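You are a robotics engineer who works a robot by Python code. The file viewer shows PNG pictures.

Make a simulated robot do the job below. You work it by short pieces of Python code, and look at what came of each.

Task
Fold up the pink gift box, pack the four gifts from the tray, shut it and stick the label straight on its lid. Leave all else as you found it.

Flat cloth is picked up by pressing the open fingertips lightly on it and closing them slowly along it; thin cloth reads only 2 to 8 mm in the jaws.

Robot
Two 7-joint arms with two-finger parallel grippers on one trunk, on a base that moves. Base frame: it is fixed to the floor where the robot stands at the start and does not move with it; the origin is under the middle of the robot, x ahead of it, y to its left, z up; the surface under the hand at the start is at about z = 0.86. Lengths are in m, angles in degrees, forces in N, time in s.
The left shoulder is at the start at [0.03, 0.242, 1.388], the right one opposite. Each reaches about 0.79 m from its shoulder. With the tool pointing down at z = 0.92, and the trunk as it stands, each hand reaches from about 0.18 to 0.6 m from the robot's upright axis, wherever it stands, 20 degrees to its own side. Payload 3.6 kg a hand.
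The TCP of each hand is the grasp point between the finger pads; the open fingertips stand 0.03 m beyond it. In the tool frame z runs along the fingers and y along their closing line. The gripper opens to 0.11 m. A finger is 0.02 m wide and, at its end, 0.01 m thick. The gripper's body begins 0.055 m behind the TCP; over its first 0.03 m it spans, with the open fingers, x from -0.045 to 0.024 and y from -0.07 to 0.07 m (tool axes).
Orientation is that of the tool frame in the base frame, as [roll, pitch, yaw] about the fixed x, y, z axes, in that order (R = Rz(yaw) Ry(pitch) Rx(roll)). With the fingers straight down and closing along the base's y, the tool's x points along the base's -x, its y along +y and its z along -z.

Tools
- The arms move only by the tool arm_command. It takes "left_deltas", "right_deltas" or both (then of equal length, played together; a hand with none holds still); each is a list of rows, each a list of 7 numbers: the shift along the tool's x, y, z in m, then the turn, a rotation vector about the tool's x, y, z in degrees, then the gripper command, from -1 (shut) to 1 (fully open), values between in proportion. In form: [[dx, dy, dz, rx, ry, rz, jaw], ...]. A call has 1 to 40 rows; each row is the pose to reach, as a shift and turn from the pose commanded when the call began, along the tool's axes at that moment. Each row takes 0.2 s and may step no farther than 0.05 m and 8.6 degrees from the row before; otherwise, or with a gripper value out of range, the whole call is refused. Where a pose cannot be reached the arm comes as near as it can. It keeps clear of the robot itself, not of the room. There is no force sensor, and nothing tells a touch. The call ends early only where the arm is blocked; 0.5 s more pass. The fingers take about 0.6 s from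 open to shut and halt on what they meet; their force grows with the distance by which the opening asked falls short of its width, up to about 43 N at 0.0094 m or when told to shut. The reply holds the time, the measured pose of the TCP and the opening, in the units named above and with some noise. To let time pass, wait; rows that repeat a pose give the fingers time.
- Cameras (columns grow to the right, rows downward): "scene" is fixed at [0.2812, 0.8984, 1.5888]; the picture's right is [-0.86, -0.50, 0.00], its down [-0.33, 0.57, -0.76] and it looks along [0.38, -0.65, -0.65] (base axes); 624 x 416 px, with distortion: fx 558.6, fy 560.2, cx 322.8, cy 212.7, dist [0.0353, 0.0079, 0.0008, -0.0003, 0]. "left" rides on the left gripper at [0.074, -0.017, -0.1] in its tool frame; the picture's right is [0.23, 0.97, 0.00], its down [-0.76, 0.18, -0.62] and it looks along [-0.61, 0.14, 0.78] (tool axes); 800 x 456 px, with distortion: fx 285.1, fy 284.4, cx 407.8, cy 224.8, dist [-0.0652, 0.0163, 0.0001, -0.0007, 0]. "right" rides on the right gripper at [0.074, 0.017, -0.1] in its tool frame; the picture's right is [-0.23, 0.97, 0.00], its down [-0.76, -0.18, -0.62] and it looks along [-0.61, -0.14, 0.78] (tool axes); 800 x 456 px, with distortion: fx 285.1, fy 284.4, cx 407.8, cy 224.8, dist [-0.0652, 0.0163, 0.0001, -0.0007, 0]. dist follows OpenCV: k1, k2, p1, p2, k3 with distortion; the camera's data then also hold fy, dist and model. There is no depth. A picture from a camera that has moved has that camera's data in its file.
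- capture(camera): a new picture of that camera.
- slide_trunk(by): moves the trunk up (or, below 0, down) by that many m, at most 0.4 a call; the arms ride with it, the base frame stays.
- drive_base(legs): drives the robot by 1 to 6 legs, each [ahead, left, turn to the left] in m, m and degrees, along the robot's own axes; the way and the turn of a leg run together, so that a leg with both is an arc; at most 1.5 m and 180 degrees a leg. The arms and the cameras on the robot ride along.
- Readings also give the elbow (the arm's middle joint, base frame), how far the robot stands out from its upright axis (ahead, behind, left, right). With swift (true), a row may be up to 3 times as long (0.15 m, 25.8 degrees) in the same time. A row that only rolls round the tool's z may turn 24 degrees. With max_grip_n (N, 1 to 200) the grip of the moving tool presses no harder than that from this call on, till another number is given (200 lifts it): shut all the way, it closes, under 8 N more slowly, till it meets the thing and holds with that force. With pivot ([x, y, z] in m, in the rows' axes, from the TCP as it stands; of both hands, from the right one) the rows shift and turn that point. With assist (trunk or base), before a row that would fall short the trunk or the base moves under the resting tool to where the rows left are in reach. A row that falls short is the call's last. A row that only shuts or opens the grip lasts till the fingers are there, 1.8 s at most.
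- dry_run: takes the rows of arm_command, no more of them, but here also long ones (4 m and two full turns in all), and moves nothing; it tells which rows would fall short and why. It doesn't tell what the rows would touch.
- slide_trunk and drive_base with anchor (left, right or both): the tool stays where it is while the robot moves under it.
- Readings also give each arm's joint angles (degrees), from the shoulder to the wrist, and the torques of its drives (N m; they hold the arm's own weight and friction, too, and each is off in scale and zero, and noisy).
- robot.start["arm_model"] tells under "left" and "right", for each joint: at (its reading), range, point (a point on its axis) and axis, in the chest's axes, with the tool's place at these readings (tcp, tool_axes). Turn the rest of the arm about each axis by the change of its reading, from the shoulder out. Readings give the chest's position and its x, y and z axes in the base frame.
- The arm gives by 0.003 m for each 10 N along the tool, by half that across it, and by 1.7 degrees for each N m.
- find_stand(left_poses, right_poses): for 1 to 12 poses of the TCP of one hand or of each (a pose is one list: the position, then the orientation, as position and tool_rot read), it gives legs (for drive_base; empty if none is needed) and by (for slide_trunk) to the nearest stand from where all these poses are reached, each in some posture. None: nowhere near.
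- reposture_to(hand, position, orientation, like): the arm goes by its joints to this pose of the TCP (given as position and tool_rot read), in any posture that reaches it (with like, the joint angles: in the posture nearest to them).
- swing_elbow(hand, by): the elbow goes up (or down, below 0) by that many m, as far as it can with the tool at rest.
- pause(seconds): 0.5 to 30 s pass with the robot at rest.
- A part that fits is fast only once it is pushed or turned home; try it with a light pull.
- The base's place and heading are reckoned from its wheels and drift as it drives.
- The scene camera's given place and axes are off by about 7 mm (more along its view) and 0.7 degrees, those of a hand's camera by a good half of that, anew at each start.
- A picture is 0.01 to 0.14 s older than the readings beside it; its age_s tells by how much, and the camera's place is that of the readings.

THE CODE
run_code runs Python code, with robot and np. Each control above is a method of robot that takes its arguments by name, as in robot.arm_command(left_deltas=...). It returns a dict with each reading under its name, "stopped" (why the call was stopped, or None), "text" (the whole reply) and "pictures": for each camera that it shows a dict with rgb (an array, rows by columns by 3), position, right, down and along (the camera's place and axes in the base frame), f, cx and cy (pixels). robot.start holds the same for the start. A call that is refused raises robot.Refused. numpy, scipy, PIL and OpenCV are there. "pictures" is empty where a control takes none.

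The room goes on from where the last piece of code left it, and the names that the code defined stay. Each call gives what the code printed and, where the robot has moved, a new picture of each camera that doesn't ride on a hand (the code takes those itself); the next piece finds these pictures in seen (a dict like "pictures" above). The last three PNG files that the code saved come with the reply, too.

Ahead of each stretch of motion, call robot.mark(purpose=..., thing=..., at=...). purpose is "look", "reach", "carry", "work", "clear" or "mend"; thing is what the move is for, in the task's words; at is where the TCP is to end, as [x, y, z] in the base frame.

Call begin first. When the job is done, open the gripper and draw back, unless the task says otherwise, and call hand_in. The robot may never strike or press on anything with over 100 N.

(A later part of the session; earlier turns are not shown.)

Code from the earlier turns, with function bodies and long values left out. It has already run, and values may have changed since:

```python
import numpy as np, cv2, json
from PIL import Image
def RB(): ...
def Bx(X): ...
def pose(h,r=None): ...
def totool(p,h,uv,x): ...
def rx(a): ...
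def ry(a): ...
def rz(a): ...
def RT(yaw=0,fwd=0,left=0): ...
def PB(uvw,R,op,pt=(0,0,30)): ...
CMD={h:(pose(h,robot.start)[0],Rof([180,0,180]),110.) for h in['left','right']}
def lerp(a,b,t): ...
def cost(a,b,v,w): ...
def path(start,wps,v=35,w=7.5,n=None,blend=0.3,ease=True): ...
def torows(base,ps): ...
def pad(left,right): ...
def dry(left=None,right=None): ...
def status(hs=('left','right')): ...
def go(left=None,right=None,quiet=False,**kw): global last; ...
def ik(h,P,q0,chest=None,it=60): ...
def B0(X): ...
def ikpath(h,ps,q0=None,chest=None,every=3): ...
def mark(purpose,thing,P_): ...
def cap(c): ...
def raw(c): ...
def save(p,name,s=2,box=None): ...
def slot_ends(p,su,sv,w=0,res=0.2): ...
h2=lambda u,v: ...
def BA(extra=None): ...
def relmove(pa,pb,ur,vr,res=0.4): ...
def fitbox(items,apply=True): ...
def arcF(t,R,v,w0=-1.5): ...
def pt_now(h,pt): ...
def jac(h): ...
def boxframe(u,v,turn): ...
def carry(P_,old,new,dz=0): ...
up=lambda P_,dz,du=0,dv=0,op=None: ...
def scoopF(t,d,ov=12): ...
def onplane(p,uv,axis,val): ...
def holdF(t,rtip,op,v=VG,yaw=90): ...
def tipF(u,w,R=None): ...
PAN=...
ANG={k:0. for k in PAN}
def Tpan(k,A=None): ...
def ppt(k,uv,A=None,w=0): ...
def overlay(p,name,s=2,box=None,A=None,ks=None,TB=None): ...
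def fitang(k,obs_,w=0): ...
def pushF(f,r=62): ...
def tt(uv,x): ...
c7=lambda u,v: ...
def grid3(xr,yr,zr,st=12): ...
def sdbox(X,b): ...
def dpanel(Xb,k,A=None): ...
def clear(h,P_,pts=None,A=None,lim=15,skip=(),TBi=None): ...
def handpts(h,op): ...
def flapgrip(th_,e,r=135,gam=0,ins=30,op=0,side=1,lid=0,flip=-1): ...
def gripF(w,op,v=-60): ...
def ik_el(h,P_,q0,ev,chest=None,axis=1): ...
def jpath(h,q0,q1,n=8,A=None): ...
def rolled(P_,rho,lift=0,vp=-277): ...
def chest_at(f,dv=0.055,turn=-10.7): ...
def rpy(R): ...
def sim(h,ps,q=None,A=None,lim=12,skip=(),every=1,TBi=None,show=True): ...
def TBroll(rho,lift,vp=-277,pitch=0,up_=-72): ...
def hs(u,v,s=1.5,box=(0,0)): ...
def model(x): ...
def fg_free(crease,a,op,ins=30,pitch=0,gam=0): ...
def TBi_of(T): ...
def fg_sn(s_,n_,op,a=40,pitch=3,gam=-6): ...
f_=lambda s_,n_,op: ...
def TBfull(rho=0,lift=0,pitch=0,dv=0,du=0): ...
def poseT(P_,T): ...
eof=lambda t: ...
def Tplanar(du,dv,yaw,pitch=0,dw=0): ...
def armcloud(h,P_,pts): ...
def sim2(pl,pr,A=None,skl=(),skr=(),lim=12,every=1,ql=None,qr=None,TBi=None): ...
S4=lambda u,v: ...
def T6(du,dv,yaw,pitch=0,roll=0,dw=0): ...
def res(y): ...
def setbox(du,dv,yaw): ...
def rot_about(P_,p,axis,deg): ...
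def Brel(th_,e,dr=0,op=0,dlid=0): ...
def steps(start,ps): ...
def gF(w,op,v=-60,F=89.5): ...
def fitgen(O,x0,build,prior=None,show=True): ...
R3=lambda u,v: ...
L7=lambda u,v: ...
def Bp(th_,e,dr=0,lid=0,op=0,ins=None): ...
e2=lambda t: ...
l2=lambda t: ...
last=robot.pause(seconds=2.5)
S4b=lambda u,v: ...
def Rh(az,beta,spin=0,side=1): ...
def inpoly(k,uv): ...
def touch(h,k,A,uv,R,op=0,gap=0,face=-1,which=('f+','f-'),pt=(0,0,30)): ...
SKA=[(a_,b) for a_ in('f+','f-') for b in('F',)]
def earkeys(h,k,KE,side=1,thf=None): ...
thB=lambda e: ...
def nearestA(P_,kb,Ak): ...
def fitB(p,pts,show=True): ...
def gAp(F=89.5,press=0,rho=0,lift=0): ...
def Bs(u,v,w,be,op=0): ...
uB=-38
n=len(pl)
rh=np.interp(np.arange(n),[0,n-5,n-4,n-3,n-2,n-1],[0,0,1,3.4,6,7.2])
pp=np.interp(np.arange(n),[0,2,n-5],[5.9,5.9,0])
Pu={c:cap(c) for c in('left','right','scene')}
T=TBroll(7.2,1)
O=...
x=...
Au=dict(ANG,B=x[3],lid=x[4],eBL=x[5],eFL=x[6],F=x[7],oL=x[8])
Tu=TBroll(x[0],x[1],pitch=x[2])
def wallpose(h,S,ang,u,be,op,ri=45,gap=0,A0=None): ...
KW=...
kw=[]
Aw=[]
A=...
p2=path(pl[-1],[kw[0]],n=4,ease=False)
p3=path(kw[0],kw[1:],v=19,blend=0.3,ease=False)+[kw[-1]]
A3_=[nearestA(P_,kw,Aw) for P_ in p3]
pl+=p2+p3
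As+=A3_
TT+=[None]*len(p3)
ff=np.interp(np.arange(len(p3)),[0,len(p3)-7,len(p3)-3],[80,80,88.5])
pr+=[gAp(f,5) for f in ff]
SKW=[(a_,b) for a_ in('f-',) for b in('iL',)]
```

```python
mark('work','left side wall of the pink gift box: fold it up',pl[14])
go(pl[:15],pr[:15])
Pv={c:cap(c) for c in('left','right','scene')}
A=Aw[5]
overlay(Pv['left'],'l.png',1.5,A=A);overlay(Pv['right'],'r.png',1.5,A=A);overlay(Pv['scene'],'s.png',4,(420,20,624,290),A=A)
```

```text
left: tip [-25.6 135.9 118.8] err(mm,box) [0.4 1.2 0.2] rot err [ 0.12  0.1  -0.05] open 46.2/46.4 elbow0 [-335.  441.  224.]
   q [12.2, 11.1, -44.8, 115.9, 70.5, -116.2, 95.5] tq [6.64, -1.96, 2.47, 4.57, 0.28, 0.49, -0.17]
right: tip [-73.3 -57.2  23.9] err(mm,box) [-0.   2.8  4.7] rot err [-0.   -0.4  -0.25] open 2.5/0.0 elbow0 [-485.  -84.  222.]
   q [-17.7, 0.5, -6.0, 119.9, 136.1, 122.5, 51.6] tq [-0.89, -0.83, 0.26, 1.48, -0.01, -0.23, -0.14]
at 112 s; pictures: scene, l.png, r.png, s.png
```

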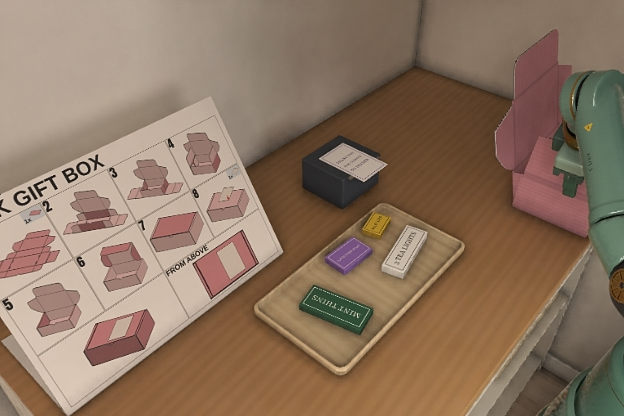

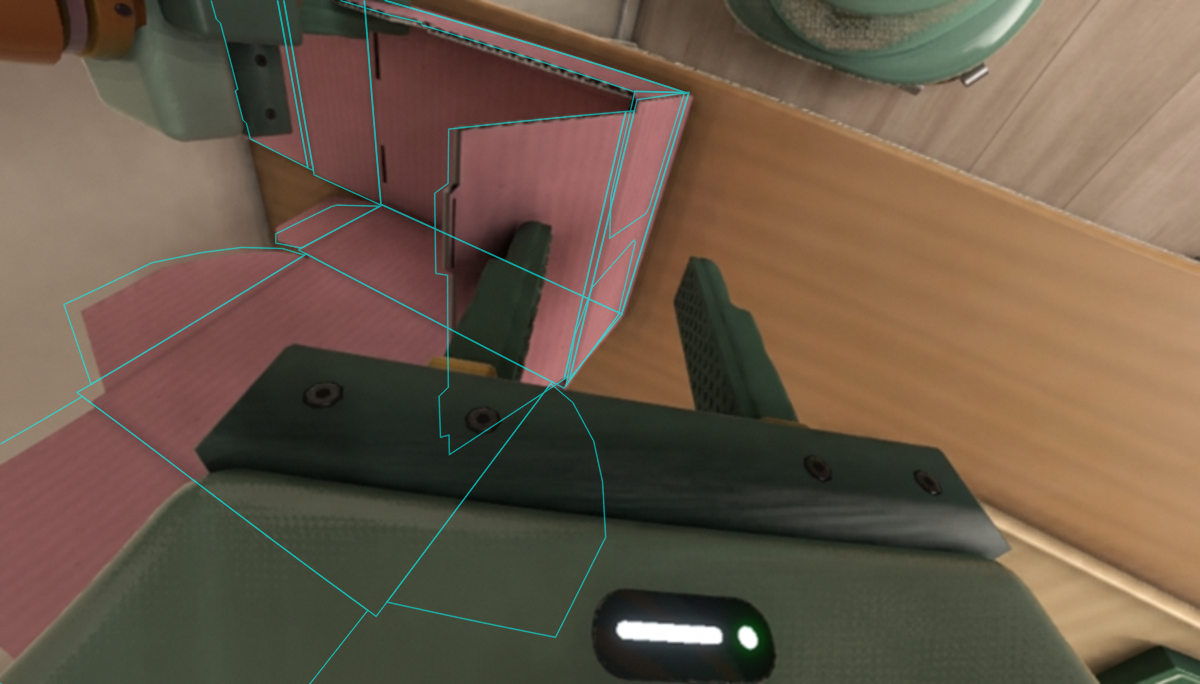

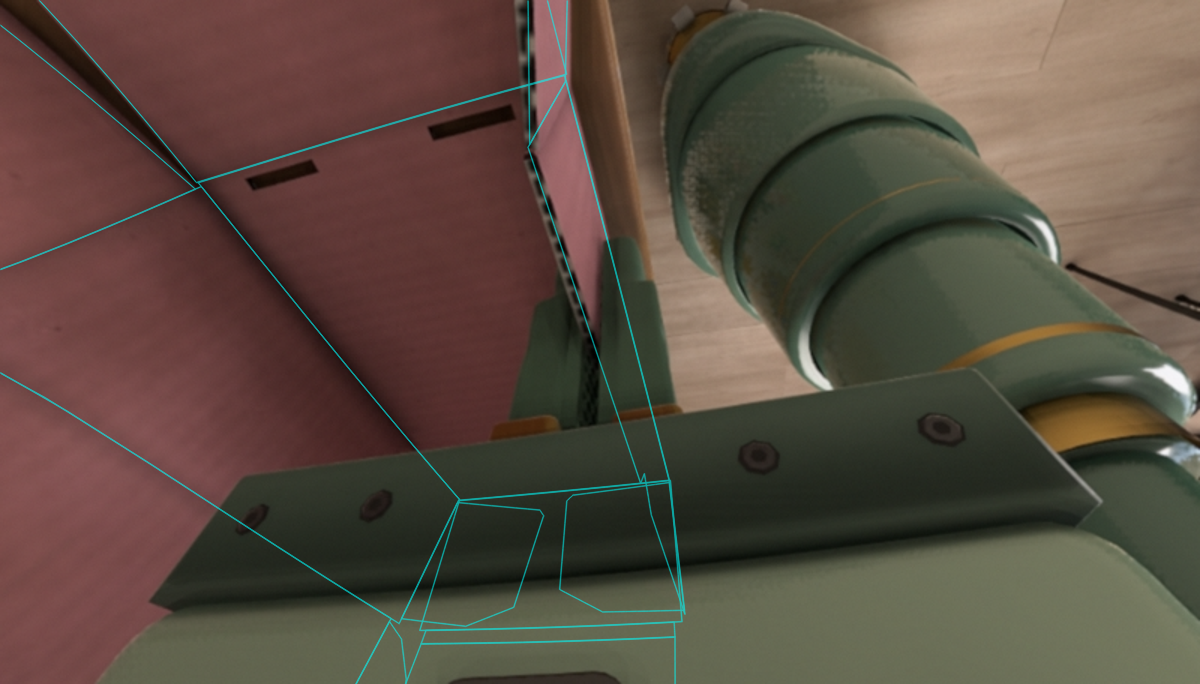

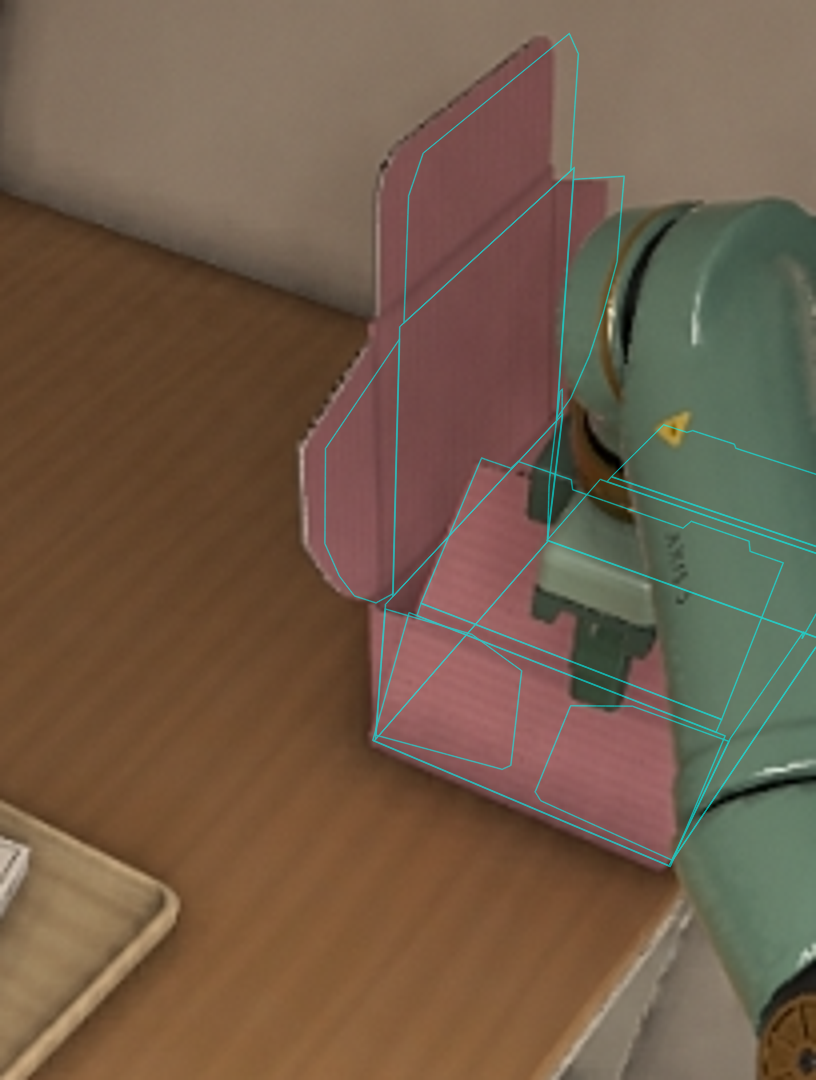

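```python
ANG.update(B=77,eFL=90,eBL=90,F=88.5,oL=90)
def outer_tip(h,P_,side=1):
    sg=1 if (RB().T@P_[1])[1,1]*side>0 else -1
    return Bx(P_[0]+P_[1]@np.array([0,sg*P_[2]/2,30])/1000).round(1)
KW=[((90,20,16),-24,21,56,47),((90,36,22),-21,19,62,47),((90,50,25),-18,18,66,47),((90,62,26),-15,17,66,47)]
kw=[];Aw=[]
for ang,u,be,op,ri in KW:
    P_,A,c=wallpose('left','L',ang,u,be,op,ri);kw.append(P_);Aw.append(A);print(ang,'contact r',c,'tip',Bx(P_[0]+P_[1]@[0,0,.03]).round(0),'outer',outer_tip('left',P_))
pl=path(CMD['left'],kw,v=14,blend=0.3)
pl=[(P_[0],P_[1],o) for P_,o in zip(pl,np.minimum(66,46.4+4*np.arange(1,len(pl)+1)))]
pl=[(P_[0],P_[1],66 if P_[2]>62 else P_[2]) for P_ in pl]
sim2(pl,None,[nearestA(P_,kw,Aw) for P_ in pl],skl=SKW,skr=SKA+[('body','F')],lim=10)
print([round(P_[2]) for P_ in pl],dry(pl))
mark('work','left side wall of the pink gift box: roll it over',pl[-1])
go(pl)
Pw_={c:cap(c) for c in('left','right','scene')}
A=Aw[-1]
overlay(Pw_['left'],'l.png',3,(200,0,600,320),A=A);save(Pw_['left'],'r.png',3,(200,0,600,320));overlay(Pw_['scene'],'s.png',4,(420,20,624,290),A=A)
```

```text
(90, 20, 16) contact r 51 tip [-24. 117. 114.] outer [-24.  143.3 104.4]
(90, 36, 22) contact r 52 tip [-21. 104. 100.] outer [-21.  133.7  90.3]
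(90, 50, 25) contact r 42 tip [-18.  99.  86.] outer [-18.  130.   75.9]
(90, 62, 26) contact r 42 tip [-15.  96.  76.] outer [-15.  127.5  66.5]
 0 |L [-25 128 117] e0 dq2 m30j4 el432 {} |R [-74 -60  19] e0 dq2 m23j2 el-81 {} hh106
 1 |L [-24 117 113] e0 dq3 m30j2 el417 {} |R [-74 -60  19] e0 dq0 m23j2 el-81 {} hh92
 2 |L [-22 108 104] e0 dq3 m28j2 el407 {} |R [-74 -60  19] e0 dq0 m23j2 el-81 {} hh83
 3 |L [-19 101  93] e0 dq3 m27j2 el400 {} |R [-74 -60  19] e0 dq0 m23j2 el-81 {} hh75
 4 |L [-16  97  81] e0 dq3 m26j2 el395 {} |R [-74 -60  19] e0 dq0 m23j2 el-81 {} hh68
 5 |L [-15  96  76] e0 dq1 m26j2 el393 {} |R [-74 -60  19] e0 dq0 m23j2 el-81 {} hh65
[50, 54, 58, 66, 66, 66] every row is in reach
left: tip [-14.   96.6  76.5] err(mm,box) [1.  0.8 0.3] rot err [-0.3  -0.1  -0.25] open 66.0/66.0 elbow0 [-310.  394.  227.]
   q [16.6, 3.1, -51.2, 100.9, 61.4, -113.9, 95.2] tq [7.22, -2.42, 2.77, 3.92, -0.25, 0.18, -0.16]
at 113 s; pictures: scene, l.png, r.png, s.png
```

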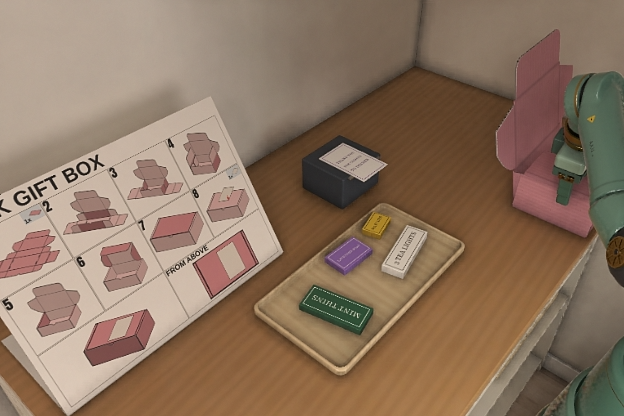

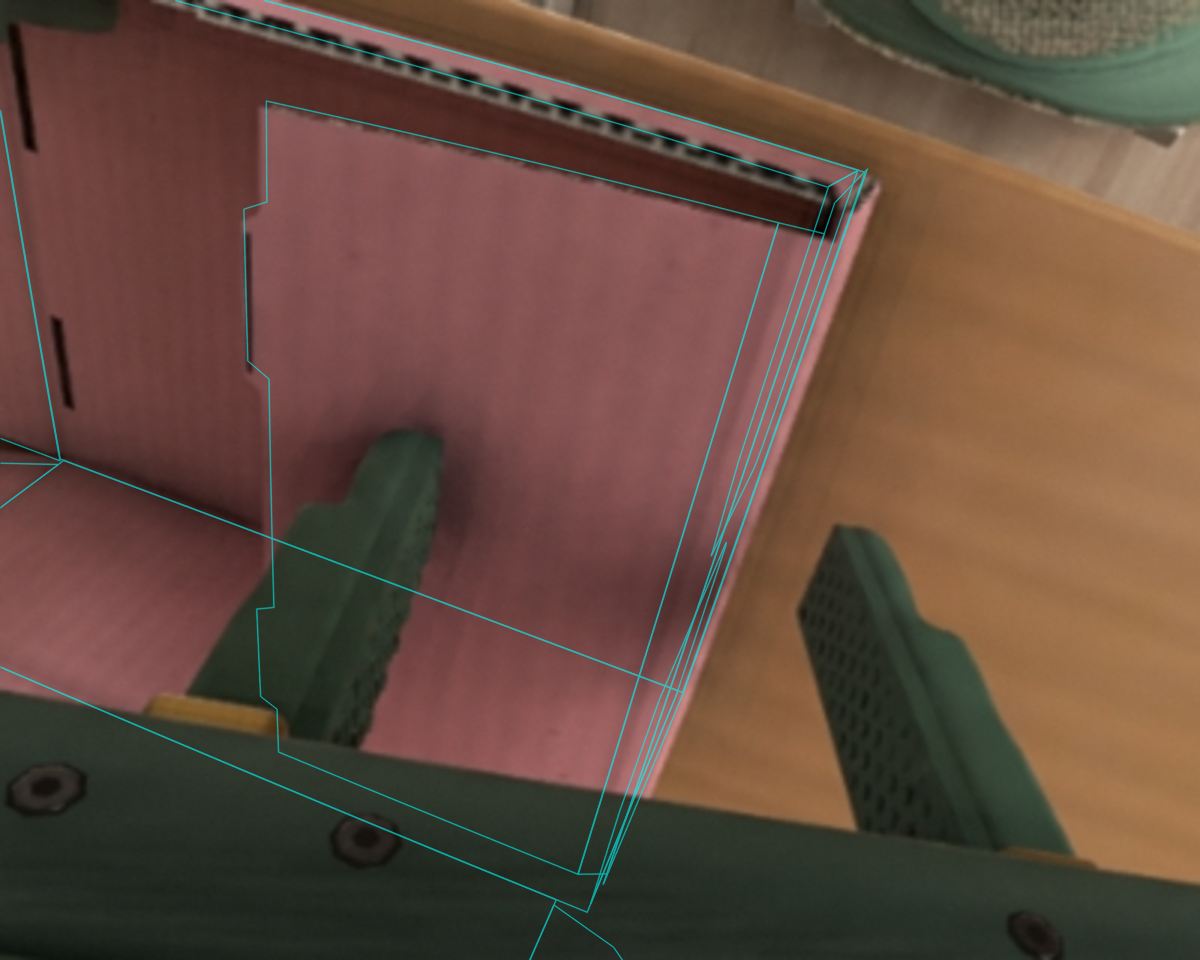

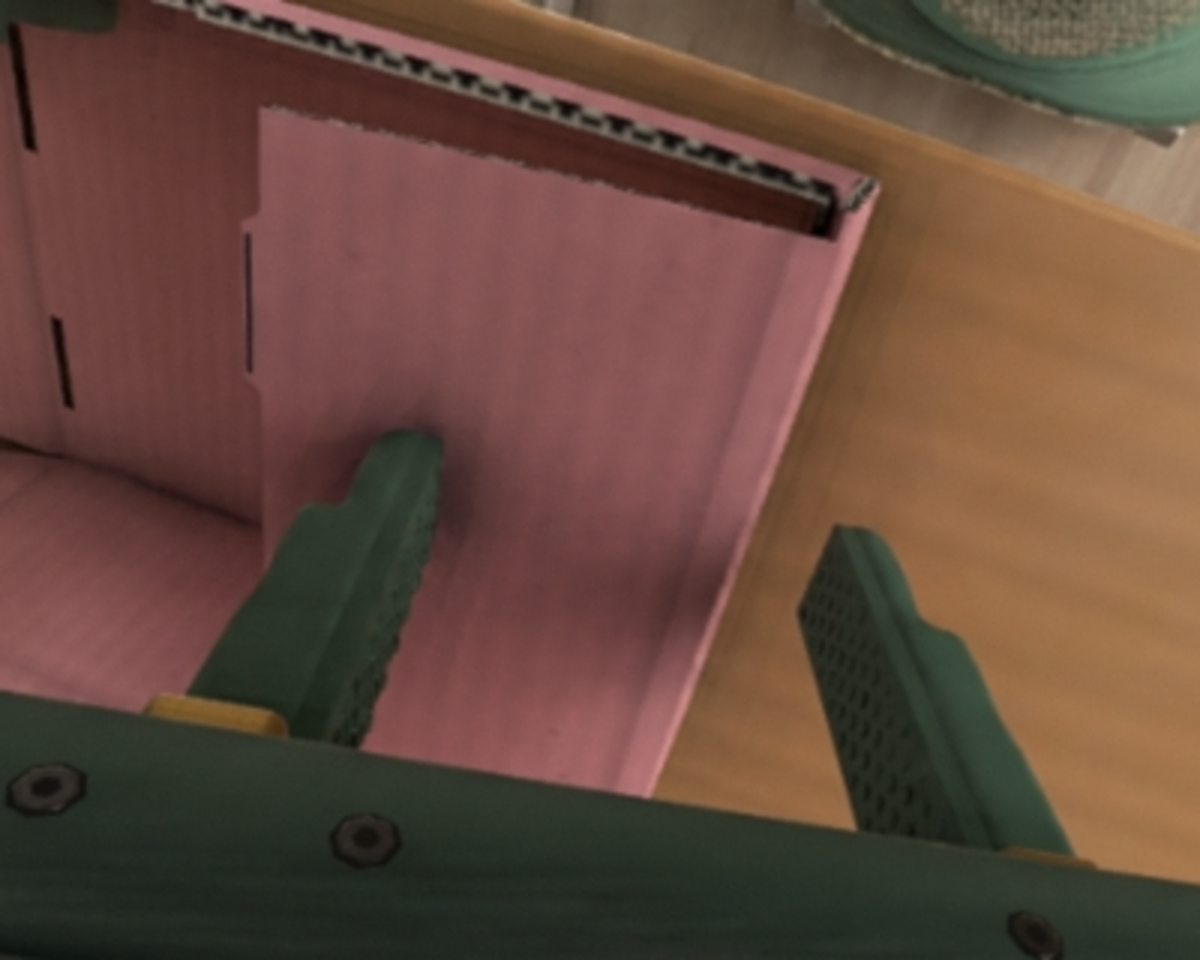

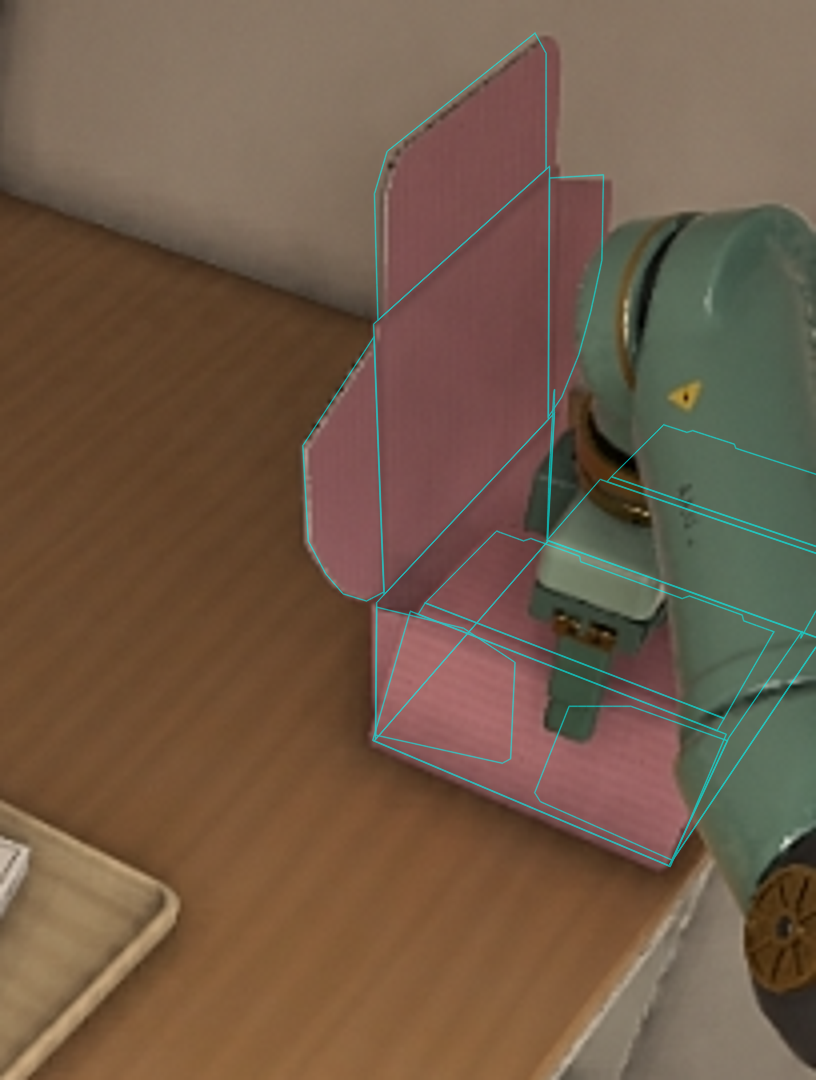

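```python
def wallpinch(h,S,ang,u,be,ri,vo):
    side=1 if S=='L' else -1;op=50.
    for _ in range(6):
        P_,A,c=wallpose(h,S,ang,u,be,op,ri);op+=(vo-side*outer_tip(h,P_,side)[1])/np.cos(np.radians(be))
    return wallpose(h,S,ang,u,be,op,ri)
KW=[((90,52,48),-13,15,47,118),((90,58,52),-11,13,47,115),((90,63,57),-9,10,47,114.3),((90,68,62),-7,7,47,114),((90,73,67),-5,4.5,48,114),((90,78,72),-3,2,49,114),((90,82,77),-2,0.5,50,114),((90,85,81),-1,0,51,114)]
kw=[];Aw=[]
for ang,u,be,ri,vo in KW:
    P_,A,c=wallpinch('left','L',ang,u,be,ri,vo);kw.append(P_);Aw.append(A);print(ang,'contact r',c,'tip',Bx(P_[0]+P_[1]@[0,0,.03]).round(0),'op',round(P_[2],1),'outer',outer_tip('left',P_),'tab',ppt('iL',(38,277.5),A,-1).round(1))
pl=kw
sim2(pl,None,Aw,skl=SKW+[('f+','oL'),('f+','bL'),('f+','eFL'),('f+','eBL')],skr=SKA+[('body','F')],lim=10)
print(steps(CMD['left'],pl).max(0),dry(pl))
mark('work','left side wall of the pink gift box: roll it over',pl[-1])
go(pl)
Px={c:cap(c) for c in('left','right','scene')}
A=Aw[-1]
overlay(Px['left'],'l.png',3,(200,0,600,320),A=A);save(Px['left'],'r.png',3,(200,0,600,320));overlay(Px['scene'],'s.png',4,(420,20,624,290),A=A)
```

```text
(90, 52, 48) contact r 42 tip [-13.  91.  71.] op 54.9 outer [-13.  118.   63.7] tab [[38.  29.1 70.5]]
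(90, 58, 52) contact r 43 tip [-11.  90.  64.] op 50.5 outer [-11.  115.   58.6] tab [[38.  32.1 56.6]]
(90, 63, 57) contact r 43 tip [-9. 91. 58.] op 47.0 outer [ -9.  114.3  54.2] tab [[38.  37.4 43.5]]
(90, 68, 62) contact r 44 tip [-7. 93. 53.] op 42.8 outer [ -7.  114.   49.9] tab [[38.  45.  31.6]]
(90, 73, 67) contact r 45 tip [-5. 95. 46.] op 38.7 outer [ -5.  114.   44.8] tab [[38.  54.4 21.1]]
(90, 78, 72) contact r 47 tip [-3. 97. 41.] op 33.2 outer [ -3. 114.  40.] tab [[38.  65.4 12.5]]
(90, 82, 77) contact r 48 tip [ -2. 100.  36.] op 27.4 outer [ -2.  114.   35.5] tab [[38.  76.5  6.6]]
(90, 85, 81) contact r 50 tip [ -1. 103.  32.] op 22.3 outer [ -1.  114.   31.9] tab [[38.  85.6  3.2]]
 0 |L [-13  91  71] e0 dq3 m24j2 el385 {} |R [-74 -60  19] e0 dq2 m23j2 el-81 {} hh56
 1 |L [-11  90  64] e0 dq2 m23j2 el379 {} |R [-74 -60  19] e0 dq0 m23j2 el-81 {} hh51
 2 |L [-9 91 58] e0 dq3 m22j2 el370 {} |R [-74 -60  19] e0 dq0 m23j2 el-81 {} hh47
 3 |L [-7 93 53] e0 dq3 m20j2 el363 {} |R [-74 -60  19] e0 dq0 m23j2 el-81 {} hh44
 4 |L [-5 95 46] e0 dq3 m19j2 el357 {} |R [-74 -60  19] e0 dq0 m23j2 el-81 {} hh42
 5 |L [-3 97 41] e0 dq3 m18j2 el351 {'f+:iL': 10} |R [-74 -60  19] e0 dq0 m23j2 el-81 {} hh41
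 6 |L [ -2 100  36] e0 dq2 m18j2 el349 {'f+:iL': 9} |R [-74 -60  19] e0 dq0 m23j2 el-81 {} hh41
 7 |L [ -1 103  32] e0 dq1 m18j2 el350 {'f+:iL': 8} |R [-74 -60  19] e0 dq0 m23j2 el-81 {} hh43
[7.73829415 3.        ] every row is in reach
STOPPED stopped in row 8 (left hand): the arm was blocked; the commanded pose is now the measured one time_s: 115.2
left_position: [0.308, -0.0574, 0.9502]
left_tool_rot: [-176.8, -0.5, 170.7]
left_opening: 0.0343
left_joint angles: [20.5, -5.4, -53.7, 88.0, 59.2, -126.0, 101.9]
left_joint torques: [5.78, -4.48, 1.47, 3.0, 0.12, 0.06, -0.09]
left_elbow: [0.1877, 0.2122, 1.1016]
right_position: [0.2185, -0.2023, 0.9186]
right_tool_rot: [-177.8, 0.1, -99.2]
right_opening: 0.0025
right_joint angles: [-17.4, 0.5, -5.6, 119.9, 136.2, 122.3, 51.6]
right_joint torques: [0.42, -1.72, -0.82, 4.42, 0.65, 0.34, -0.24]
right_elbow: [-0.078, -0.1772, 1.0818]
left joints allow a turn about the tool's z of: [290.0, 0.0]
trunk travel left (down, up): [-0.502, 0.261]
robot x, y, heading: [0.0122, 0.0566, -10.6]
stands out: [0.368, 0.283, 0.302, 0.316]
chest position: [0.021, 0.0522, 1.3876]
chest axes: [[0.9831, -0.1809, -0.0282], [0.181, 0.9835, 0.0], [0.0278, -0.0051, 0.9996]]
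stopped in row 8 (left hand): the arm was blocked; the commanded pose is now the measured one
Traceback (most recent call last):
  File "code103", line 14, in <module>
    go(pl)
    ~~^^^^
  File "code10", line 68, in go
    print('STOPPED',last['stopped'],last['text']);raise RuntimeError('stopped')
                                                  ^^^^^^^^^^^^^^^^^^^^^^^^^^^^^
RuntimeError: stopped
at 116 s; pictures: scene
```

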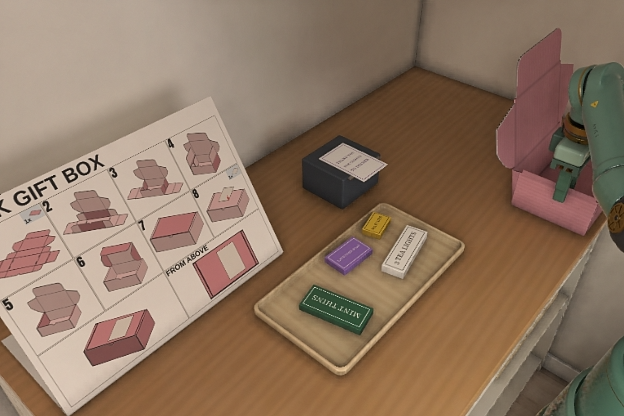

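```python
status()
Px={c:cap(c) for c in('left','right','scene')}
A=Aw[3]
overlay(Px['left'],'l.png',3,(200,0,600,320),A=A);save(Px['left'],'r.png',3,(200,0,600,320));overlay(Px['scene'],'s.png',4,(420,20,624,290),A=A)
print(pt_now('left',(0,-17.15,30)),pt_now('left',(0,17.15,30)))
```

```text
left: tip [-2.3 94.  56.9] err(mm,box) [-1.1 -7.3 25. ] rot err [-3.2   0.52 -0.73] open 34.3/22.3 elbow0 [-294.  347.  238.]
   q [20.5, -5.4, -53.7, 88.0, 59.2, -126.0, 101.9] tq [5.78, -4.48, 1.47, 3.0, 0.12, 0.06, -0.09]
right: tip [-67.9 -60.9  25.3] err(mm,box) [ 5.3 -1.   6.1] rot err [ 0.1  -0.7  -0.65] open 2.5/0.0 elbow0 [-484.  -85.  219.]
   q [-17.4, 0.5, -5.6, 119.9, 136.2, 122.3, 51.6] tq [0.42, -1.72, -0.82, 4.42, 0.65, 0.34, -0.24]
[-2.6 76.8 57.9] [ -2.1 111.1  56. ]
at 116 s; pictures: l.png, r.png, s.png
```

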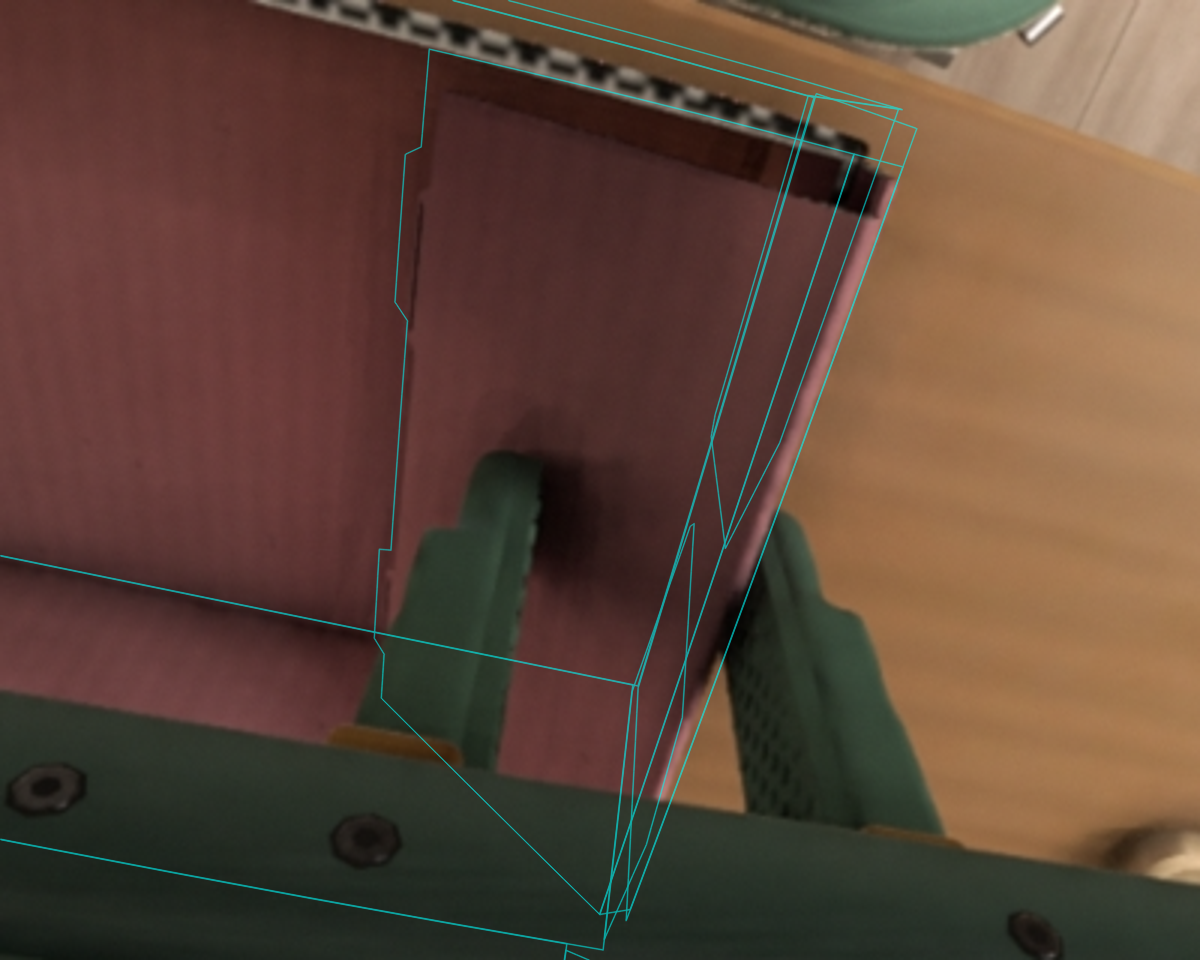

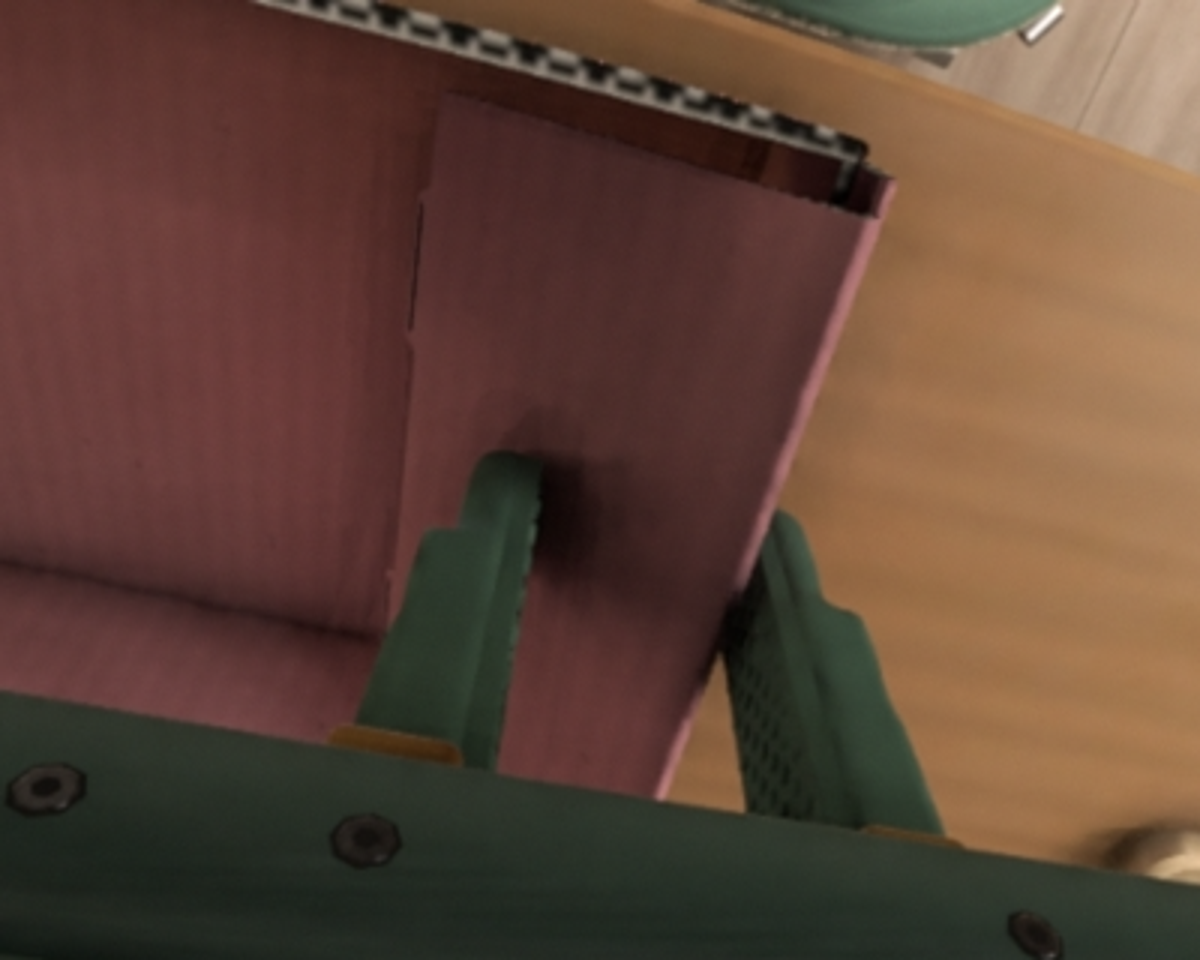

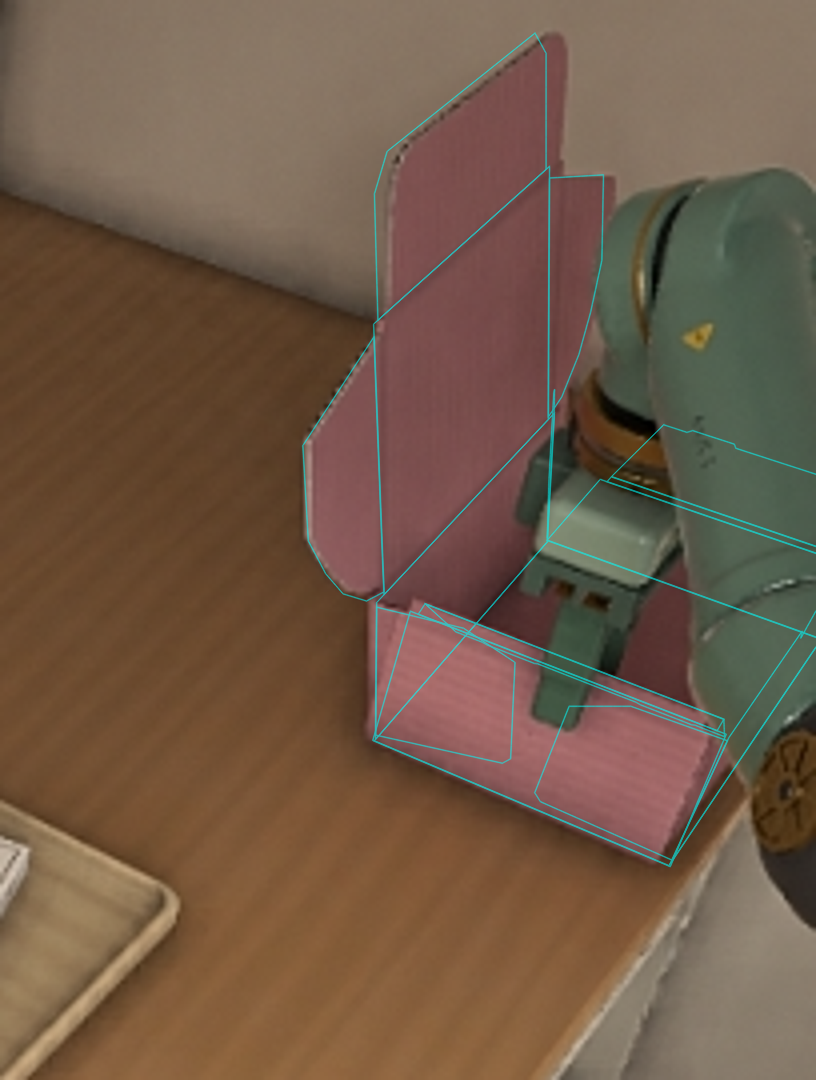

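```python
def enh(p,box,s,name,g=0.6):
    im=Image.fromarray(p['rgb']).crop(box);a=np.array(im.resize((int(im.width*s),int(im.height*s)),Image.BICUBIC)).astype(float)
    lo,hi=np.percentile(a,0.5),np.percentile(a,99.5);a=np.clip((a-lo)/(hi-lo),0,1)**g*255
    Image.fromarray(a.astype(np.uint8)).save(name)
def capavg(c,n=6):
    ps=[cap(c) for _ in range(n)];p=dict(ps[0]);p['rgb']=np.mean([q['rgb'] for q in ps],0).round().astype(np.uint8)
    for k in('position','right','down','along'): p[k]=np.mean([q[k] for q in ps],0)
    return p
Px={c:capavg(c) for c in('left','right','scene')}
enh(Px['left'],(420,20,520,110),12,'l.png');enh(Px['scene'],(490,140,620,250),9,'s.png',0.8);overlay(Px['right'],'r.png',1.5,A=Aw[3])
print(last['time_s'])
```

```text
115.2
at 116 s; pictures: l.png, s.png, r.png
```

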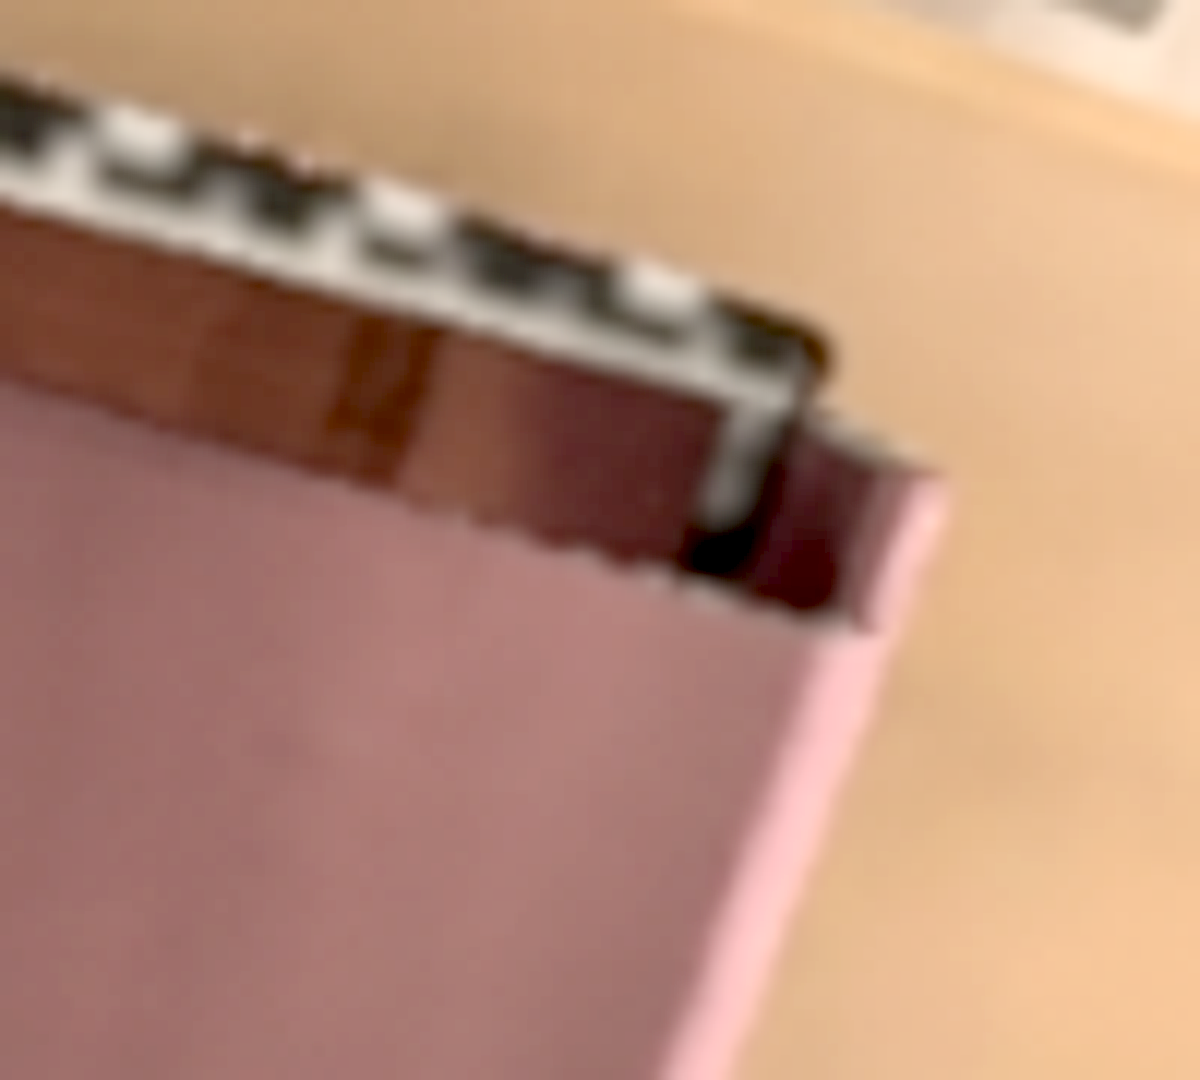

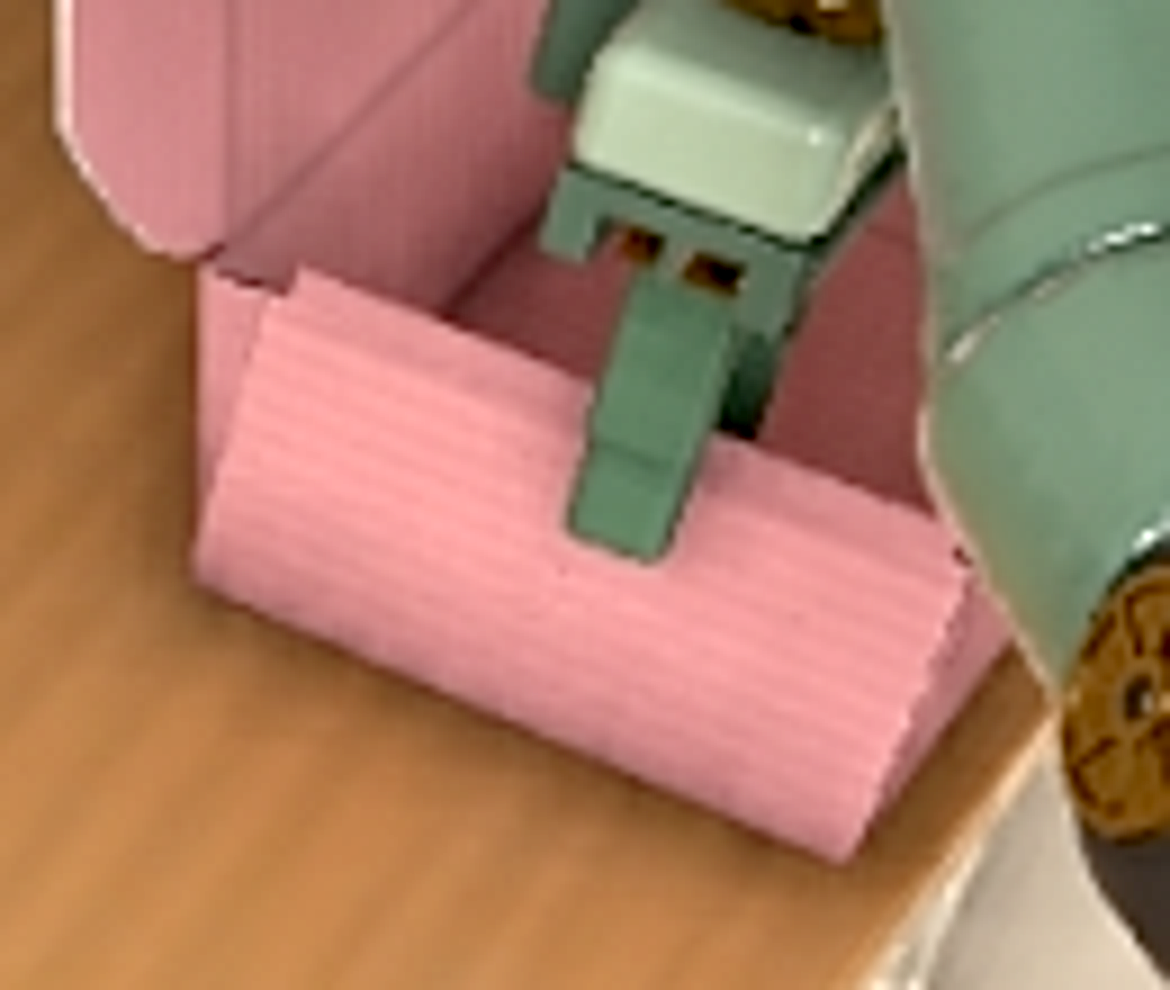

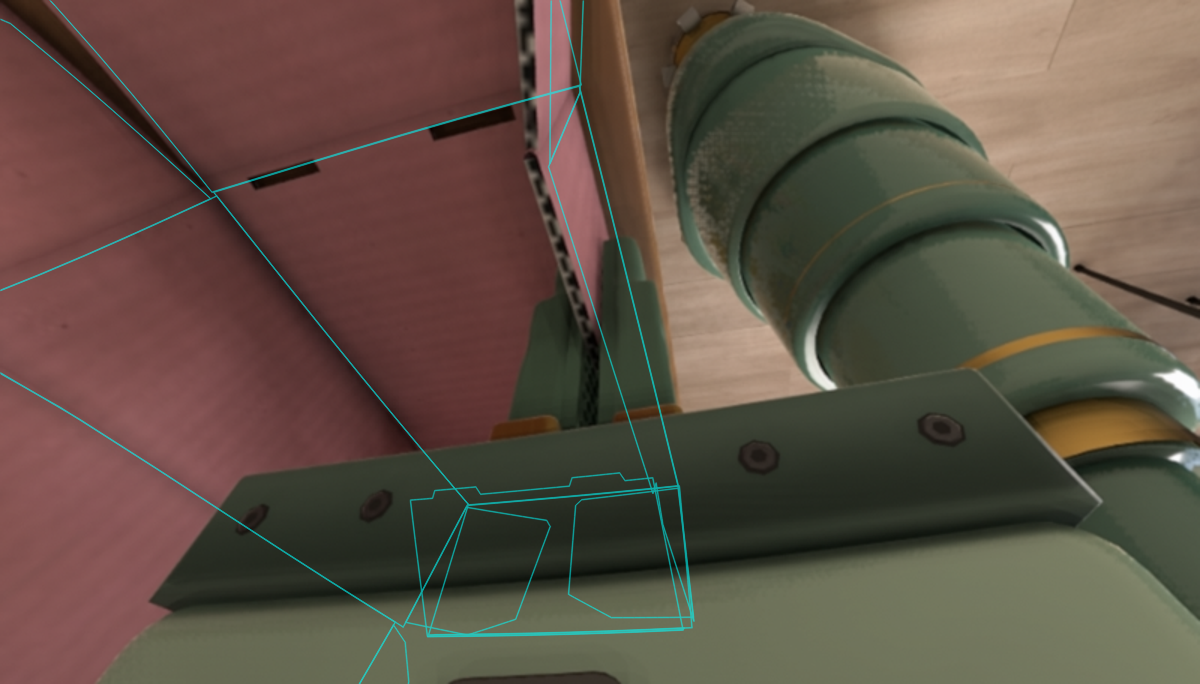

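```python
for h,o in(('left',22.3),('right',0)): CMD[h]=pose(h)+(o,)
S9=lambda u,v:hs(u,v,9,(490,140));L12=lambda u,v:hs(u,v,12,(420,20));L3=lambda u,v:hs(u,v,3,(200,0))
O=[(Px['right'],'base',(-52,-106.6),hs(514,113)),(Px['right'],'base',(-23,-106.6),hs(431,134)),(Px['right'],'base',(23,-106.6),hs(318,167)),(Px['right'],'base',(52,-106.6),hs(251,184)),
   (Px['scene'],'oL',(72.7,112.5,-2),S9(197,575)),(Px['scene'],'oL',(-72.7,112.5,-2),S9(845,862)),(Px['scene'],'oL',(72.7,191.6,-2),S9(268,300)),(Px['scene'],'bL',(68.8,198.4,-2),S9(300,268)),
   (Px['scene'],'lid',(287,98),S4b(385,320)),(Px['scene'],'lid',(287,-98),S4b(561,170)),(Px['scene'],'dR',(258.3,-171),S4b(614,177)),(Px['scene'],'B',(147,110.8,-2),S9(203,266)),
   (Px['left'],'oL',(-72.7,191.6,-2),L12(945,475)),(Px['left'],'bL',(-68.8,198.4,-2),L12(820,635)),(Px['left'],'F',(-148.8,110.8,-2),L12(830,335)),(Px['left'],'iL',(-65.5,273.5,-2),L3(445,92)),(Px['left'],'iL',(24,273.5,-2),L3(395,560))]
x=fitgen(O,[5,-4,0,78,-2,90,20,110,88],lambda x:(dict(ANG,B=x[3],lid=x[4],oL=x[5],bL=x[6],iL=x[7],F=x[8]),T6(*x[:3])))
setbox(*x[:3]);ANG.update(B=x[3],lid=x[4],oL=x[5],bL=x[6],iL=x[7],F=x[8])
overlay(Px['left'],'l.png',3,(200,0,600,320));overlay(Px['scene'],'s.png',4,(420,20,624,290))
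print(pt_now('left',(0,-17.15,30)),pt_now('left',(0,17.15,30)),pt_now('right',(0,0,30)))
print(ppt('dR',[(232,-158),(262,-158)]).round(0))
a0=up(CMD['right'],0,op=26)
Rr=RT(80,fwd=-4)
pr=[a0]+path(a0,[up(a0,70,op=28),PB([-20,-120,170],RT(85),40),PB([85,-158,222],Rr,52),PB([110,-158,205],Rr,56),PB([104,-158,158],Rr,56)],v=40,blend=0.35)
sim2(None,pr,ANG,skl=[(a_,b) for a_ in('f+','f-') for b in PAN],lim=14)
print(dry(None,pr))
```

```text
[  3.9  -3.5  -0.7  78.6  -2.2  89.6  32.7 102.3  89.1] res [-0.3  0.2  0.8  0.4 -0.6 -0.5  0.9  0.4 -0.7 -0.5  0.9 -0.6  0.5 -2.1
  0.7 -1.6  0.5 -1.7 -0.5 -1.3  0.3 -1.5  0.1  0.1  0.4  0.5 -0.7 -0.7
 -0.3 -0.1  0.1 -1.4  1.   3.4]
BOX in B0 [-117.3    4.9    0. ] 1.32
[-7.4 80.3 57.9] [ -7.4 114.5  56. ] [-71.  -58.3  25.3]
[[ 105. -158.  157.]
 [ 112. -158.  186.]]
 0 |L [-7 97 57] e0 dq0 m18j2 el348 {} |R [-71 -58  25] e0 dq0 m23j2 el-83 {'f+:F': 10, 'f-:F': 13} hh41
 1 |L [-7 97 57] e0 dq0 m18j2 el348 {} |R [-71 -58  46] e0 dq7 m21j4 el-94 {'f+:F': 10} hh42
 2 |L [-7 97 57] e0 dq0 m18j2 el348 {} |R [-70 -60  83] e0 dq14 m14j4 el-124 {'f+:F': 10} hh48
 3 |L [-7 97 57] e0 dq0 m18j2 el348 {} |R [-58 -74 114] e0 dq15 m6j6 el-171 {} hh69
 4 |L [-7 97 57] e0 dq0 m18j2 el348 {} |R [-40 -95 140] e0 dq10 m1j6 el-222 {'fore:wall': 6, 'upper:wall': -6} hh96
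 5 |L [-7 97 57] e0 dq0 m18j2 el348 {} |R [ -20 -115  164] e0 dq11 m1j6 el-257 {'fore:wall': -29, 'upper:wall': -41} hh120
 6 |L [-7 97 57] e0 dq0 m18j2 el348 {} |R [   7 -130  183] e0 dq8 m1j6 el-273 {'fore:wall': -45, 'upper:wall': -57} hh138
 7 |L [-7 97 57] e0 dq0 m18j2 el348 {} |R [  39 -141  199] e0 dq8 m1j6 el-279 {'fore:wall': -51, 'upper:wall': -63} hh147
 8 |L [-7 97 57] e0 dq0 m18j2 el348 {} |R [  70 -152  214] e0 dq8 m1j6 el-279 {'fore:wall': -51, 'upper:wall': -63} hh159
 9 |L [-7 97 57] e0 dq0 m18j2 el348 {} |R [ 104 -158  209] e0 dq9 m1j6 el-261 {'fore:wall': -33, 'upper:wall': -45} hh169
10 |L [-7 97 57] e0 dq0 m18j2 el348 {} |R [ 106 -158  173] e0 dq11 m2j6 el-232 {'fore:wall': -4, 'upper:wall': -16} hh156
11 |L [-7 97 57] e0 dq0 m18j2 el348 {} |R [ 104 -158  158] e0 dq5 m2j6 el-217 {'fore:wall': 11, 'upper:wall': -1} hh151
every row is in reach
at 116 s; pictures: scene, l.png, s.png
```

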